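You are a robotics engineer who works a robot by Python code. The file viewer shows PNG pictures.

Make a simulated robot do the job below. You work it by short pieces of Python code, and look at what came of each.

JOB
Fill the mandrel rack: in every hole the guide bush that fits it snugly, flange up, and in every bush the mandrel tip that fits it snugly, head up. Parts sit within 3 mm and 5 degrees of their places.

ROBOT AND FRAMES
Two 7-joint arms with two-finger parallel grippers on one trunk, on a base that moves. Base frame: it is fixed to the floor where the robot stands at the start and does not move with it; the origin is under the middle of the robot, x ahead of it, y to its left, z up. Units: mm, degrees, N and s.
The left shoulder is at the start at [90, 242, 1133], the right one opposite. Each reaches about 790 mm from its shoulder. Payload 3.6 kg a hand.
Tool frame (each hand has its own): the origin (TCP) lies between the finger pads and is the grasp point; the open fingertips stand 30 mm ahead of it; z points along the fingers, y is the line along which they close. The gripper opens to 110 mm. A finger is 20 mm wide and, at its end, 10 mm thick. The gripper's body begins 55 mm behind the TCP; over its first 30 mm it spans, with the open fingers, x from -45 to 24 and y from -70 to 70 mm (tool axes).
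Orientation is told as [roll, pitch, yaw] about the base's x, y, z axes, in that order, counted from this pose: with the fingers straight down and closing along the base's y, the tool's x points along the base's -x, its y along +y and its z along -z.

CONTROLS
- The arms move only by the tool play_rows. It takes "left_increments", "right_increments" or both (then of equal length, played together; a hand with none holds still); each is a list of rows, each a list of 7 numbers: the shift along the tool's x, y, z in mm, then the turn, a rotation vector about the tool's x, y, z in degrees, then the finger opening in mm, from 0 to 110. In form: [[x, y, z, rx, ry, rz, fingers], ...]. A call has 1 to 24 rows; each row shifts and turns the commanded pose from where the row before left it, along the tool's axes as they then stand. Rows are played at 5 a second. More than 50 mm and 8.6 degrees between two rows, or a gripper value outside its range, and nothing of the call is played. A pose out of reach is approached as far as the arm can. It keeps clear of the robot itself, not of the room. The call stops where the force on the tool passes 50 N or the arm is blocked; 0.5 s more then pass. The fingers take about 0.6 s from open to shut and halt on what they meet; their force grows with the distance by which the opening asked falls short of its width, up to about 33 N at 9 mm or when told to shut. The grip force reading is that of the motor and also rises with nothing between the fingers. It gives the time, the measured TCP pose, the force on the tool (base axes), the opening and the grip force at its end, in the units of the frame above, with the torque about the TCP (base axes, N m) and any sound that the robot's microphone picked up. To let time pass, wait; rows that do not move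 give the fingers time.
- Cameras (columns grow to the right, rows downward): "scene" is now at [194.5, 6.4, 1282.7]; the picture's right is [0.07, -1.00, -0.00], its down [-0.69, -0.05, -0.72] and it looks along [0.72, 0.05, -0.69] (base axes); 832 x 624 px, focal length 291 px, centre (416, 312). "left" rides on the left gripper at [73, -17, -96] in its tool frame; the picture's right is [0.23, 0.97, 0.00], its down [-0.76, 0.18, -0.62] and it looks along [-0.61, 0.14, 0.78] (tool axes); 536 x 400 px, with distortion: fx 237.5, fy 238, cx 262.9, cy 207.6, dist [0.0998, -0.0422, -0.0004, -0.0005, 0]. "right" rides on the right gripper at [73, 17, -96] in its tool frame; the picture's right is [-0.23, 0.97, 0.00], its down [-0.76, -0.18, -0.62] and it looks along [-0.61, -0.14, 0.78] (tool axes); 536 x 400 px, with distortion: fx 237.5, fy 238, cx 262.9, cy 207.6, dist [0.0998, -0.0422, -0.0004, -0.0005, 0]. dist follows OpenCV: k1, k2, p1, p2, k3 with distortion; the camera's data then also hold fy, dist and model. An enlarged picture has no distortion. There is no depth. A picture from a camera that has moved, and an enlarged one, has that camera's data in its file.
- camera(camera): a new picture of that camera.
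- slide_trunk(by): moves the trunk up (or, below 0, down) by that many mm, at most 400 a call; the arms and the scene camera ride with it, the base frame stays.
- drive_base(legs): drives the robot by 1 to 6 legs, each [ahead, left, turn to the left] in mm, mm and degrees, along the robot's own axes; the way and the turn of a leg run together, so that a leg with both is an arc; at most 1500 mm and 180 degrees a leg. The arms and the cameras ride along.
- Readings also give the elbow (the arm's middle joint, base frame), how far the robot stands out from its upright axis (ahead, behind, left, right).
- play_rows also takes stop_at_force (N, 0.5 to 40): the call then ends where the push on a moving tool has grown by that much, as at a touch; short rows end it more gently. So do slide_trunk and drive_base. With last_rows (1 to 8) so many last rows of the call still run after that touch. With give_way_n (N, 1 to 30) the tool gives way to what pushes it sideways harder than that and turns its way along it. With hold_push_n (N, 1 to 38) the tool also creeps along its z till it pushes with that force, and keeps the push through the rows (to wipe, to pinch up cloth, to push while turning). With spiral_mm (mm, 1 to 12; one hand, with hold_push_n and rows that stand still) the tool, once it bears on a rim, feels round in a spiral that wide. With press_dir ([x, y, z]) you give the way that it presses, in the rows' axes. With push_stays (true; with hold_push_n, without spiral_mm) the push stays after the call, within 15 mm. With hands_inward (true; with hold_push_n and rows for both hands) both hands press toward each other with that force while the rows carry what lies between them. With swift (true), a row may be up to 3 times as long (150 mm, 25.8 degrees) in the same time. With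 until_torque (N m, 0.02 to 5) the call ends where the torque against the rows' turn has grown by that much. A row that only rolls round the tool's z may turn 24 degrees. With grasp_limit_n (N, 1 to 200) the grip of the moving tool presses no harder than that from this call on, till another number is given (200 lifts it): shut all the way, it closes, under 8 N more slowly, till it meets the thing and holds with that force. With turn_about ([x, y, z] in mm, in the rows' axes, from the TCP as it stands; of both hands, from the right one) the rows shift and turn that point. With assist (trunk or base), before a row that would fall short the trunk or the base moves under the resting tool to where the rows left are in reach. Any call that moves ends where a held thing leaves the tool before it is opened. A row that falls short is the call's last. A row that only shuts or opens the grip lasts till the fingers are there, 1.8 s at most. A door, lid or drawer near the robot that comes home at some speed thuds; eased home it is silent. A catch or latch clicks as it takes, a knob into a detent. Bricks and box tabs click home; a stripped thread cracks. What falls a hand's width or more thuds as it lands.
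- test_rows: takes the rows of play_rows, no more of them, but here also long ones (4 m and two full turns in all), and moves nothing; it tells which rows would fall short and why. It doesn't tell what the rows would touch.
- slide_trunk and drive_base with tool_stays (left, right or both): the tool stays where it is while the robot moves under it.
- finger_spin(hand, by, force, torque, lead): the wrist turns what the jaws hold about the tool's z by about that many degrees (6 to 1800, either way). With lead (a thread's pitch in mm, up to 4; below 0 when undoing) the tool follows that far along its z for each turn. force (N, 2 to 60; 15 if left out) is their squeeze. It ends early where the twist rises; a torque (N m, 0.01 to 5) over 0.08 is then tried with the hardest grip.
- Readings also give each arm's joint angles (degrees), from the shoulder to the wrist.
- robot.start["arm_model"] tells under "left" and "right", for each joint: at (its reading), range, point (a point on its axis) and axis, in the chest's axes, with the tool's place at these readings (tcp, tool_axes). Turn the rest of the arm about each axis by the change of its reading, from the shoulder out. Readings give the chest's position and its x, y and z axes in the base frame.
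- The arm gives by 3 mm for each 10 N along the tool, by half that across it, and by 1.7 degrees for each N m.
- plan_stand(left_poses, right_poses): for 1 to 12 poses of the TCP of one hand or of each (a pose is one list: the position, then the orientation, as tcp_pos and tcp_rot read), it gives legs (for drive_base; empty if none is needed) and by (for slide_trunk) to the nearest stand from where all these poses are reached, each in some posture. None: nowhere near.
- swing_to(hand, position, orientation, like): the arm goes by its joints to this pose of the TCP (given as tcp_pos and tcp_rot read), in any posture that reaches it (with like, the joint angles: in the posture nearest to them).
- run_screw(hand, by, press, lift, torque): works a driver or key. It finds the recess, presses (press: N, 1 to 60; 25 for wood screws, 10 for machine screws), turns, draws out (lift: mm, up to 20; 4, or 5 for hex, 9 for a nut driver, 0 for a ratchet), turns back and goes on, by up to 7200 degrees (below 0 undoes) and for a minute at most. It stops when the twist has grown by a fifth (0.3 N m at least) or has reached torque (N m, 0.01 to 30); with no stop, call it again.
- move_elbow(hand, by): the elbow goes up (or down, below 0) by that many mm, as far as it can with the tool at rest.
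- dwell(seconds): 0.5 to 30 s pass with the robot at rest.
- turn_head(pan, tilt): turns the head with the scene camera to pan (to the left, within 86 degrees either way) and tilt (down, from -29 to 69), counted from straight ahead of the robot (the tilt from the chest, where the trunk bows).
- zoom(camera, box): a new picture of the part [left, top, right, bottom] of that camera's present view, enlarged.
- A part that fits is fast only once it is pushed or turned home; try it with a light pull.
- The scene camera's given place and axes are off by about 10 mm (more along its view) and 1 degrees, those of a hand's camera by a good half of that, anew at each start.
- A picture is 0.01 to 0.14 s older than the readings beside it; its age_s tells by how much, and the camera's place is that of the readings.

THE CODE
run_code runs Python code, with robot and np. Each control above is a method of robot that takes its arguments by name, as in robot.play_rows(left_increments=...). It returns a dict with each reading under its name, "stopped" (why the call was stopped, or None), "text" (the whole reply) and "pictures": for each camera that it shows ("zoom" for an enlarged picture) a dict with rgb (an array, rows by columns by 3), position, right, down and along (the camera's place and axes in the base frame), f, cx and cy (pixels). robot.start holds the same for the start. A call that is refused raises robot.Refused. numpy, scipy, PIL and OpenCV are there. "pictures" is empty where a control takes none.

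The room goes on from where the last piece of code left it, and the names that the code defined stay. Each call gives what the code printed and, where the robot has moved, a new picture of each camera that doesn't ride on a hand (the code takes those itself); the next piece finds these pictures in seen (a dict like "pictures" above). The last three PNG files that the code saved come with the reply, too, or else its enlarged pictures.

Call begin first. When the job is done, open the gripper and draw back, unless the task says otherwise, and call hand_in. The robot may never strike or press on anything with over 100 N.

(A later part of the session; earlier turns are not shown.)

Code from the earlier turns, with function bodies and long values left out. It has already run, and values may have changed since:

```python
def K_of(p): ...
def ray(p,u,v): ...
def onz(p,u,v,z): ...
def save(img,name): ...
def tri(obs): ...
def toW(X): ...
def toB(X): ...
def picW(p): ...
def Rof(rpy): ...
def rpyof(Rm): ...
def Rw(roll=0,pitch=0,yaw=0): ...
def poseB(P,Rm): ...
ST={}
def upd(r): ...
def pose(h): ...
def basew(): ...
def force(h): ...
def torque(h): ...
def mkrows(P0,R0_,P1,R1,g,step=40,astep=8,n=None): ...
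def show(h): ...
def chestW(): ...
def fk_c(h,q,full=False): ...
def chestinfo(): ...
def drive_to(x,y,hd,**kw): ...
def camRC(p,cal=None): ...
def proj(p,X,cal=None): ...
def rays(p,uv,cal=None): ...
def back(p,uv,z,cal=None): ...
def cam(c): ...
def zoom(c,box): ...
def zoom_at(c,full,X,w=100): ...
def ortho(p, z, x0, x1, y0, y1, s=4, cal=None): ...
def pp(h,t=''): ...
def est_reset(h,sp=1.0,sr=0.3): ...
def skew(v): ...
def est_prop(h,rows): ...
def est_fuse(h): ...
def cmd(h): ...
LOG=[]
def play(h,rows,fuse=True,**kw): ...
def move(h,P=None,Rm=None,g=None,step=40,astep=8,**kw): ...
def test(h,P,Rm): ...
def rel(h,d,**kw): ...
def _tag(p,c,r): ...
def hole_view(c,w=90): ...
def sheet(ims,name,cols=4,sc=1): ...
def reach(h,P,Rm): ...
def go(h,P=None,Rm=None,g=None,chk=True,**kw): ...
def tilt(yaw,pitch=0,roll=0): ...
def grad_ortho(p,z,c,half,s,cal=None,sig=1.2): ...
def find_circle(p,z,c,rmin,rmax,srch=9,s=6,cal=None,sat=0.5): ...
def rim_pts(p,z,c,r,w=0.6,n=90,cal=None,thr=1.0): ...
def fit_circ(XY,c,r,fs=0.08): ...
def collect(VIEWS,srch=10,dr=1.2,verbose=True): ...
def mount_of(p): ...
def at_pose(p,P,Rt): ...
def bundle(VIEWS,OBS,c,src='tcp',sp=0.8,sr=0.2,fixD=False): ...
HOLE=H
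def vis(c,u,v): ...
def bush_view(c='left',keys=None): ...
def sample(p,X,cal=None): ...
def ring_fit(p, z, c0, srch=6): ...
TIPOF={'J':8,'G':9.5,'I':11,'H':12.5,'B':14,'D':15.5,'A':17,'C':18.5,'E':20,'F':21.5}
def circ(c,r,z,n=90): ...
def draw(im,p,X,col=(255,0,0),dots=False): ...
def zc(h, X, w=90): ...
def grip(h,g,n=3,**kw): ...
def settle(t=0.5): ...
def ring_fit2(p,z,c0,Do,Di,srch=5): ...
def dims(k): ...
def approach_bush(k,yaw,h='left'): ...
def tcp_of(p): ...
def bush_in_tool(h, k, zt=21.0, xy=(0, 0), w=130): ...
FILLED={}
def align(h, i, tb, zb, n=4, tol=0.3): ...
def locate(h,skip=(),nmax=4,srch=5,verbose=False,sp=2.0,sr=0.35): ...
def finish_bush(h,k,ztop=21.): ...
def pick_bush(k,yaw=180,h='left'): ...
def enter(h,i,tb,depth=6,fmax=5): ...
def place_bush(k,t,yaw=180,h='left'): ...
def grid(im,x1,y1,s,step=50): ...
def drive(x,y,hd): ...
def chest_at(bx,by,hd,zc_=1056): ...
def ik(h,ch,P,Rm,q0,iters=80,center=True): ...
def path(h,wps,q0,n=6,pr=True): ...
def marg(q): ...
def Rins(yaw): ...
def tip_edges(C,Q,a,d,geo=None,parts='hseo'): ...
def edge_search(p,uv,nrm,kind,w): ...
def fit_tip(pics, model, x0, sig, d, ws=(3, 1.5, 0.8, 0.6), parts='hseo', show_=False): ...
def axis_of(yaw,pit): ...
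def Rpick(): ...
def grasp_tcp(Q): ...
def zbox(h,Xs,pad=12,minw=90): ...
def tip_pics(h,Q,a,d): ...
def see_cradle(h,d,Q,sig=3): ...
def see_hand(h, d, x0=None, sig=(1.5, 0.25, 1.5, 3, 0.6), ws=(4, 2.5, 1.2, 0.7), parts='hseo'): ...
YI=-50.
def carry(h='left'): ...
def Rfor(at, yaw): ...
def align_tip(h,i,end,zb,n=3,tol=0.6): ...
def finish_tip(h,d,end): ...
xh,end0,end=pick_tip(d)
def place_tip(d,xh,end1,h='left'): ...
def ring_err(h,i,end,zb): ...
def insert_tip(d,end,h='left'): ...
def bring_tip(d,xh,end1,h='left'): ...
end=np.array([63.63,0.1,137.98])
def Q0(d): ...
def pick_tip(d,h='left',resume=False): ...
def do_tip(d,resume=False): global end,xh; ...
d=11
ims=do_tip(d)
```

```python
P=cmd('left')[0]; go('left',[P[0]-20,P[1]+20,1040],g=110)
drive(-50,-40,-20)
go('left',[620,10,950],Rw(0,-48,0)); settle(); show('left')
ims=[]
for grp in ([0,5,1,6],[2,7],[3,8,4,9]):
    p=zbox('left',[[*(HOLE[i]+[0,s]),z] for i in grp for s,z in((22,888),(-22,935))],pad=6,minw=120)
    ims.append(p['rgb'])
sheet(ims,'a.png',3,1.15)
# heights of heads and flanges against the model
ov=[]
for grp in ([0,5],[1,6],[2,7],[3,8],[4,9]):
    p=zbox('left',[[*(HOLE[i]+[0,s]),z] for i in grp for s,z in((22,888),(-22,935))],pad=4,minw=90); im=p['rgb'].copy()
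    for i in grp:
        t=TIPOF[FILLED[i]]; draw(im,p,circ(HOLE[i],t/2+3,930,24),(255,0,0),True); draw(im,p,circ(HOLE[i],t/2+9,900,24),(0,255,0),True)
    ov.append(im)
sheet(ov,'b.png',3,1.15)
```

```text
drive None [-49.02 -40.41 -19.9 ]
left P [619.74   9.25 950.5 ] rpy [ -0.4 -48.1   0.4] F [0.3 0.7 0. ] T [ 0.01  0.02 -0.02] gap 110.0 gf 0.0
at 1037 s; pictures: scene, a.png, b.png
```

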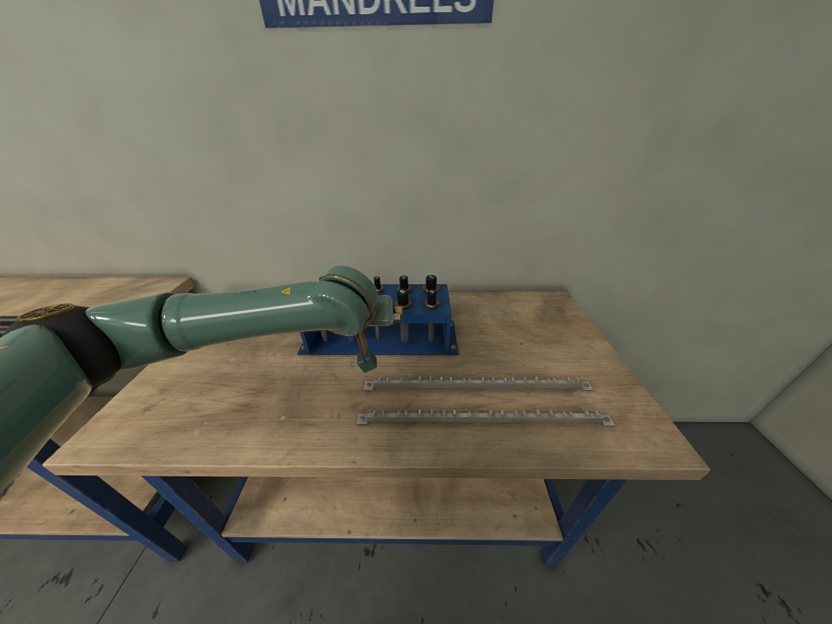

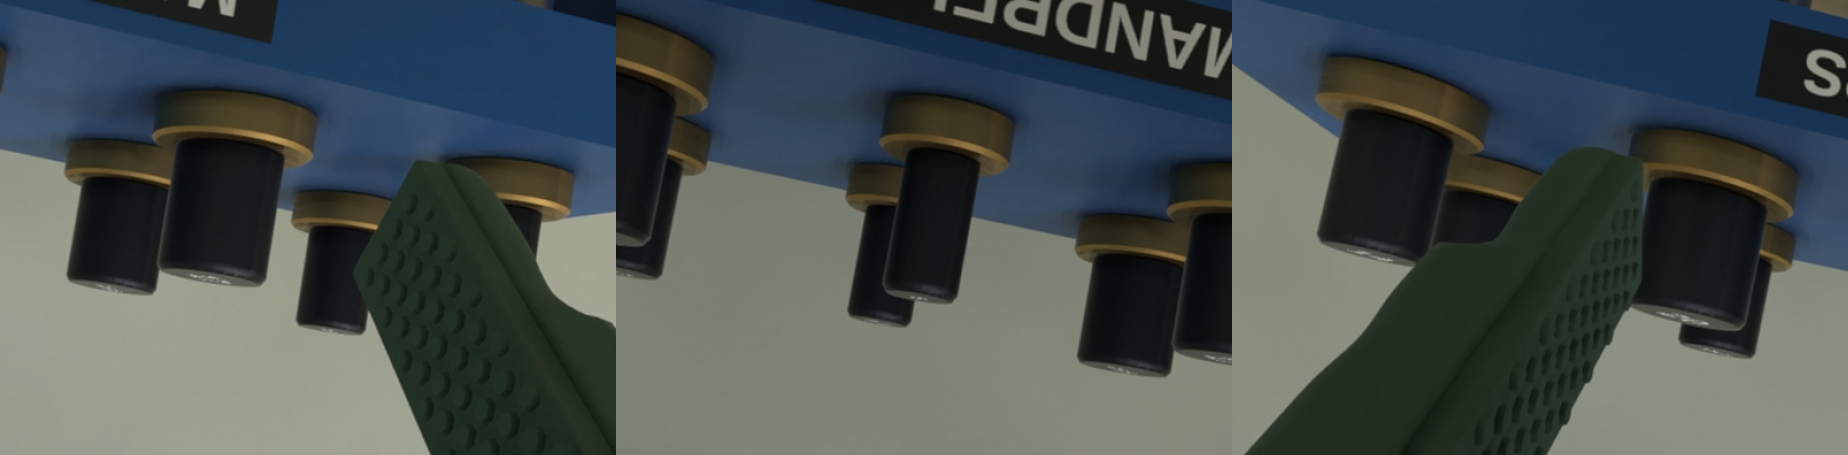

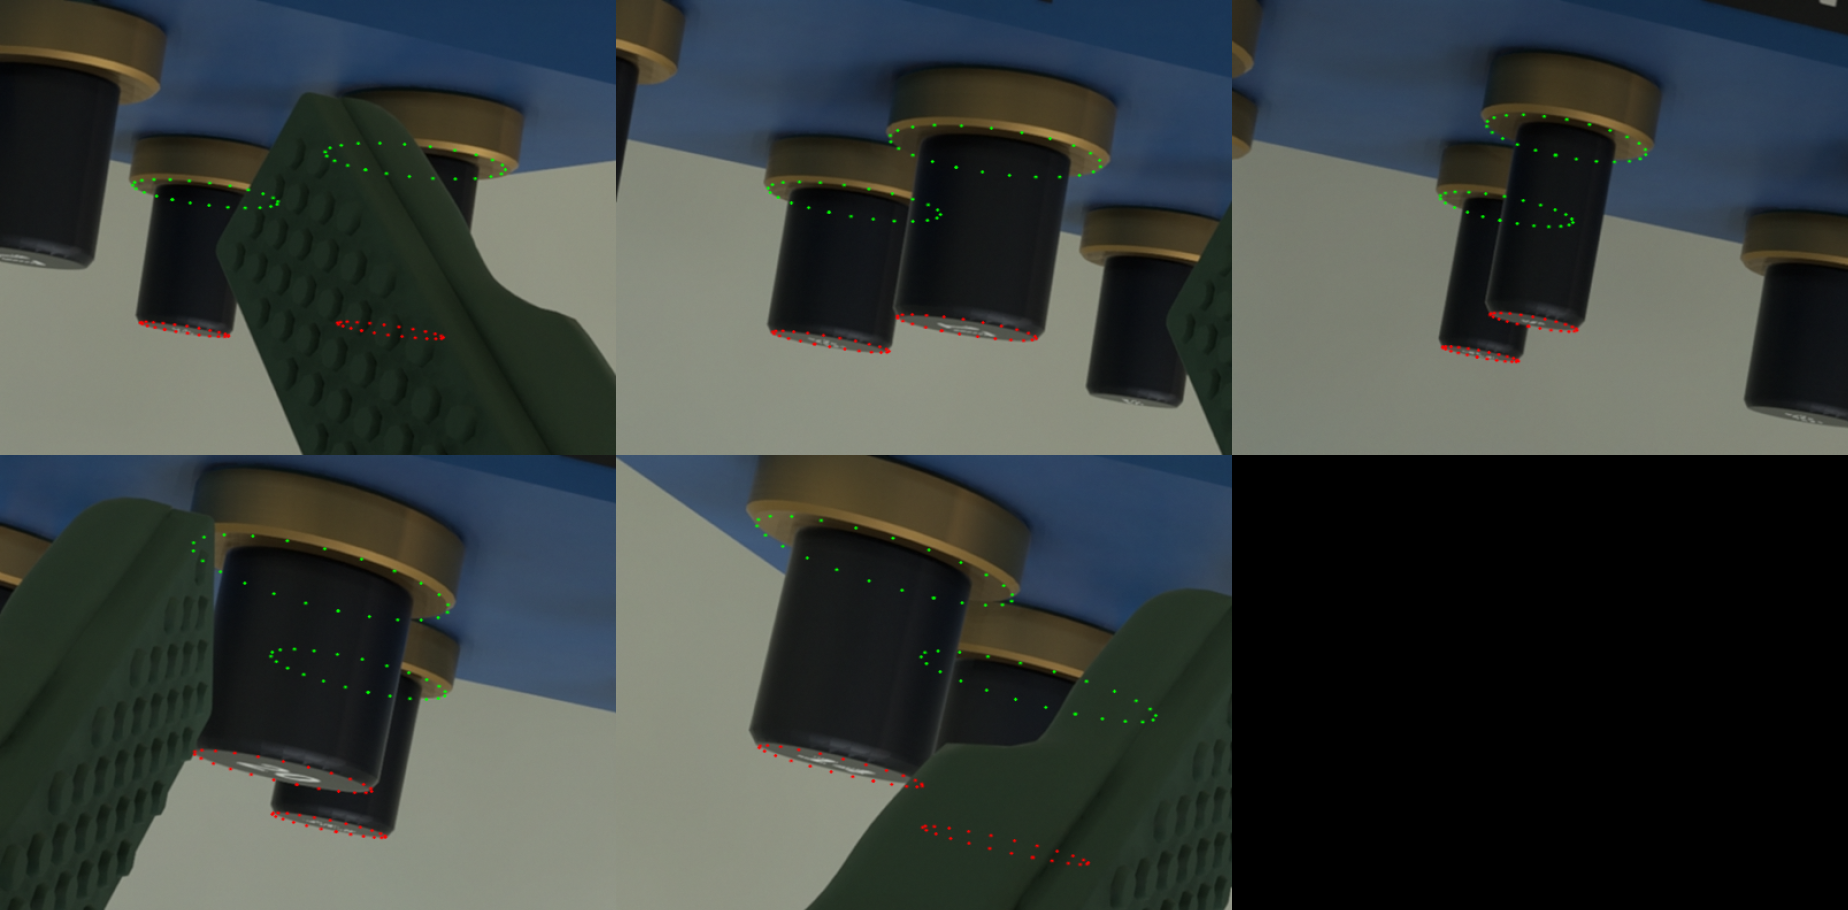

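```python
go('left',[480,200,1080],Rw(0,-20,-20)); settle(2); show('left'); show('right')
import re
odd=set()
for t in LOG:
    for l in t.split('\n'):
        if re.search('sound|thud|click|heard|crack|blocked|passed',l): odd.add(l[:160])
print(odd)
S=cam('scene'); ps=zoom_at('scene',S,[790,12,870],190); save(ps['rgb'],'a.png')
```

```text
left P [ 479.97  199.13 1079.8 ] rpy [  0.1 -20.1 -19.7] F [-0.51 -0.34 -0.1 ] T [-0.   -0.03 -0.01] gap 110.0 gf 0.1
right P [ 190.45 -445.6  1125.6 ] rpy [ -0.1   0.  -19.9] F [-0.36 -0.2  -0.1 ] T [ 0.03 -0.02  0.01] gap 110.0 gf 0.1
set()
at 1042 s; pictures: scene, a.png
```

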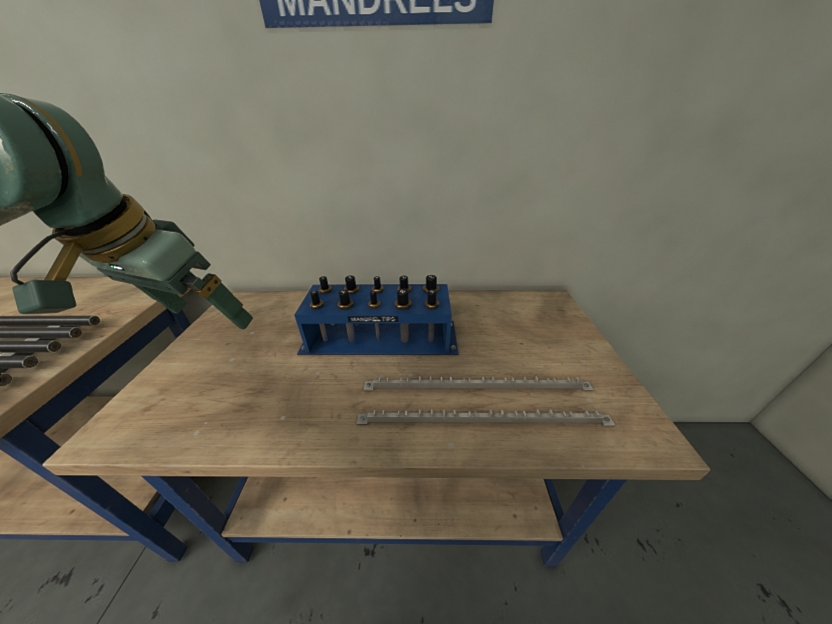

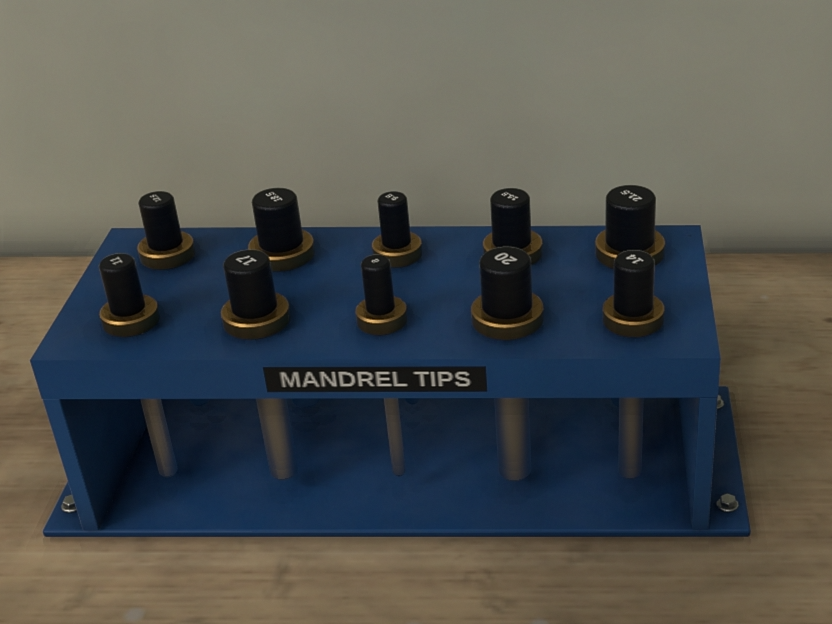

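Request:
hand_in()

```text
Handed in.
```

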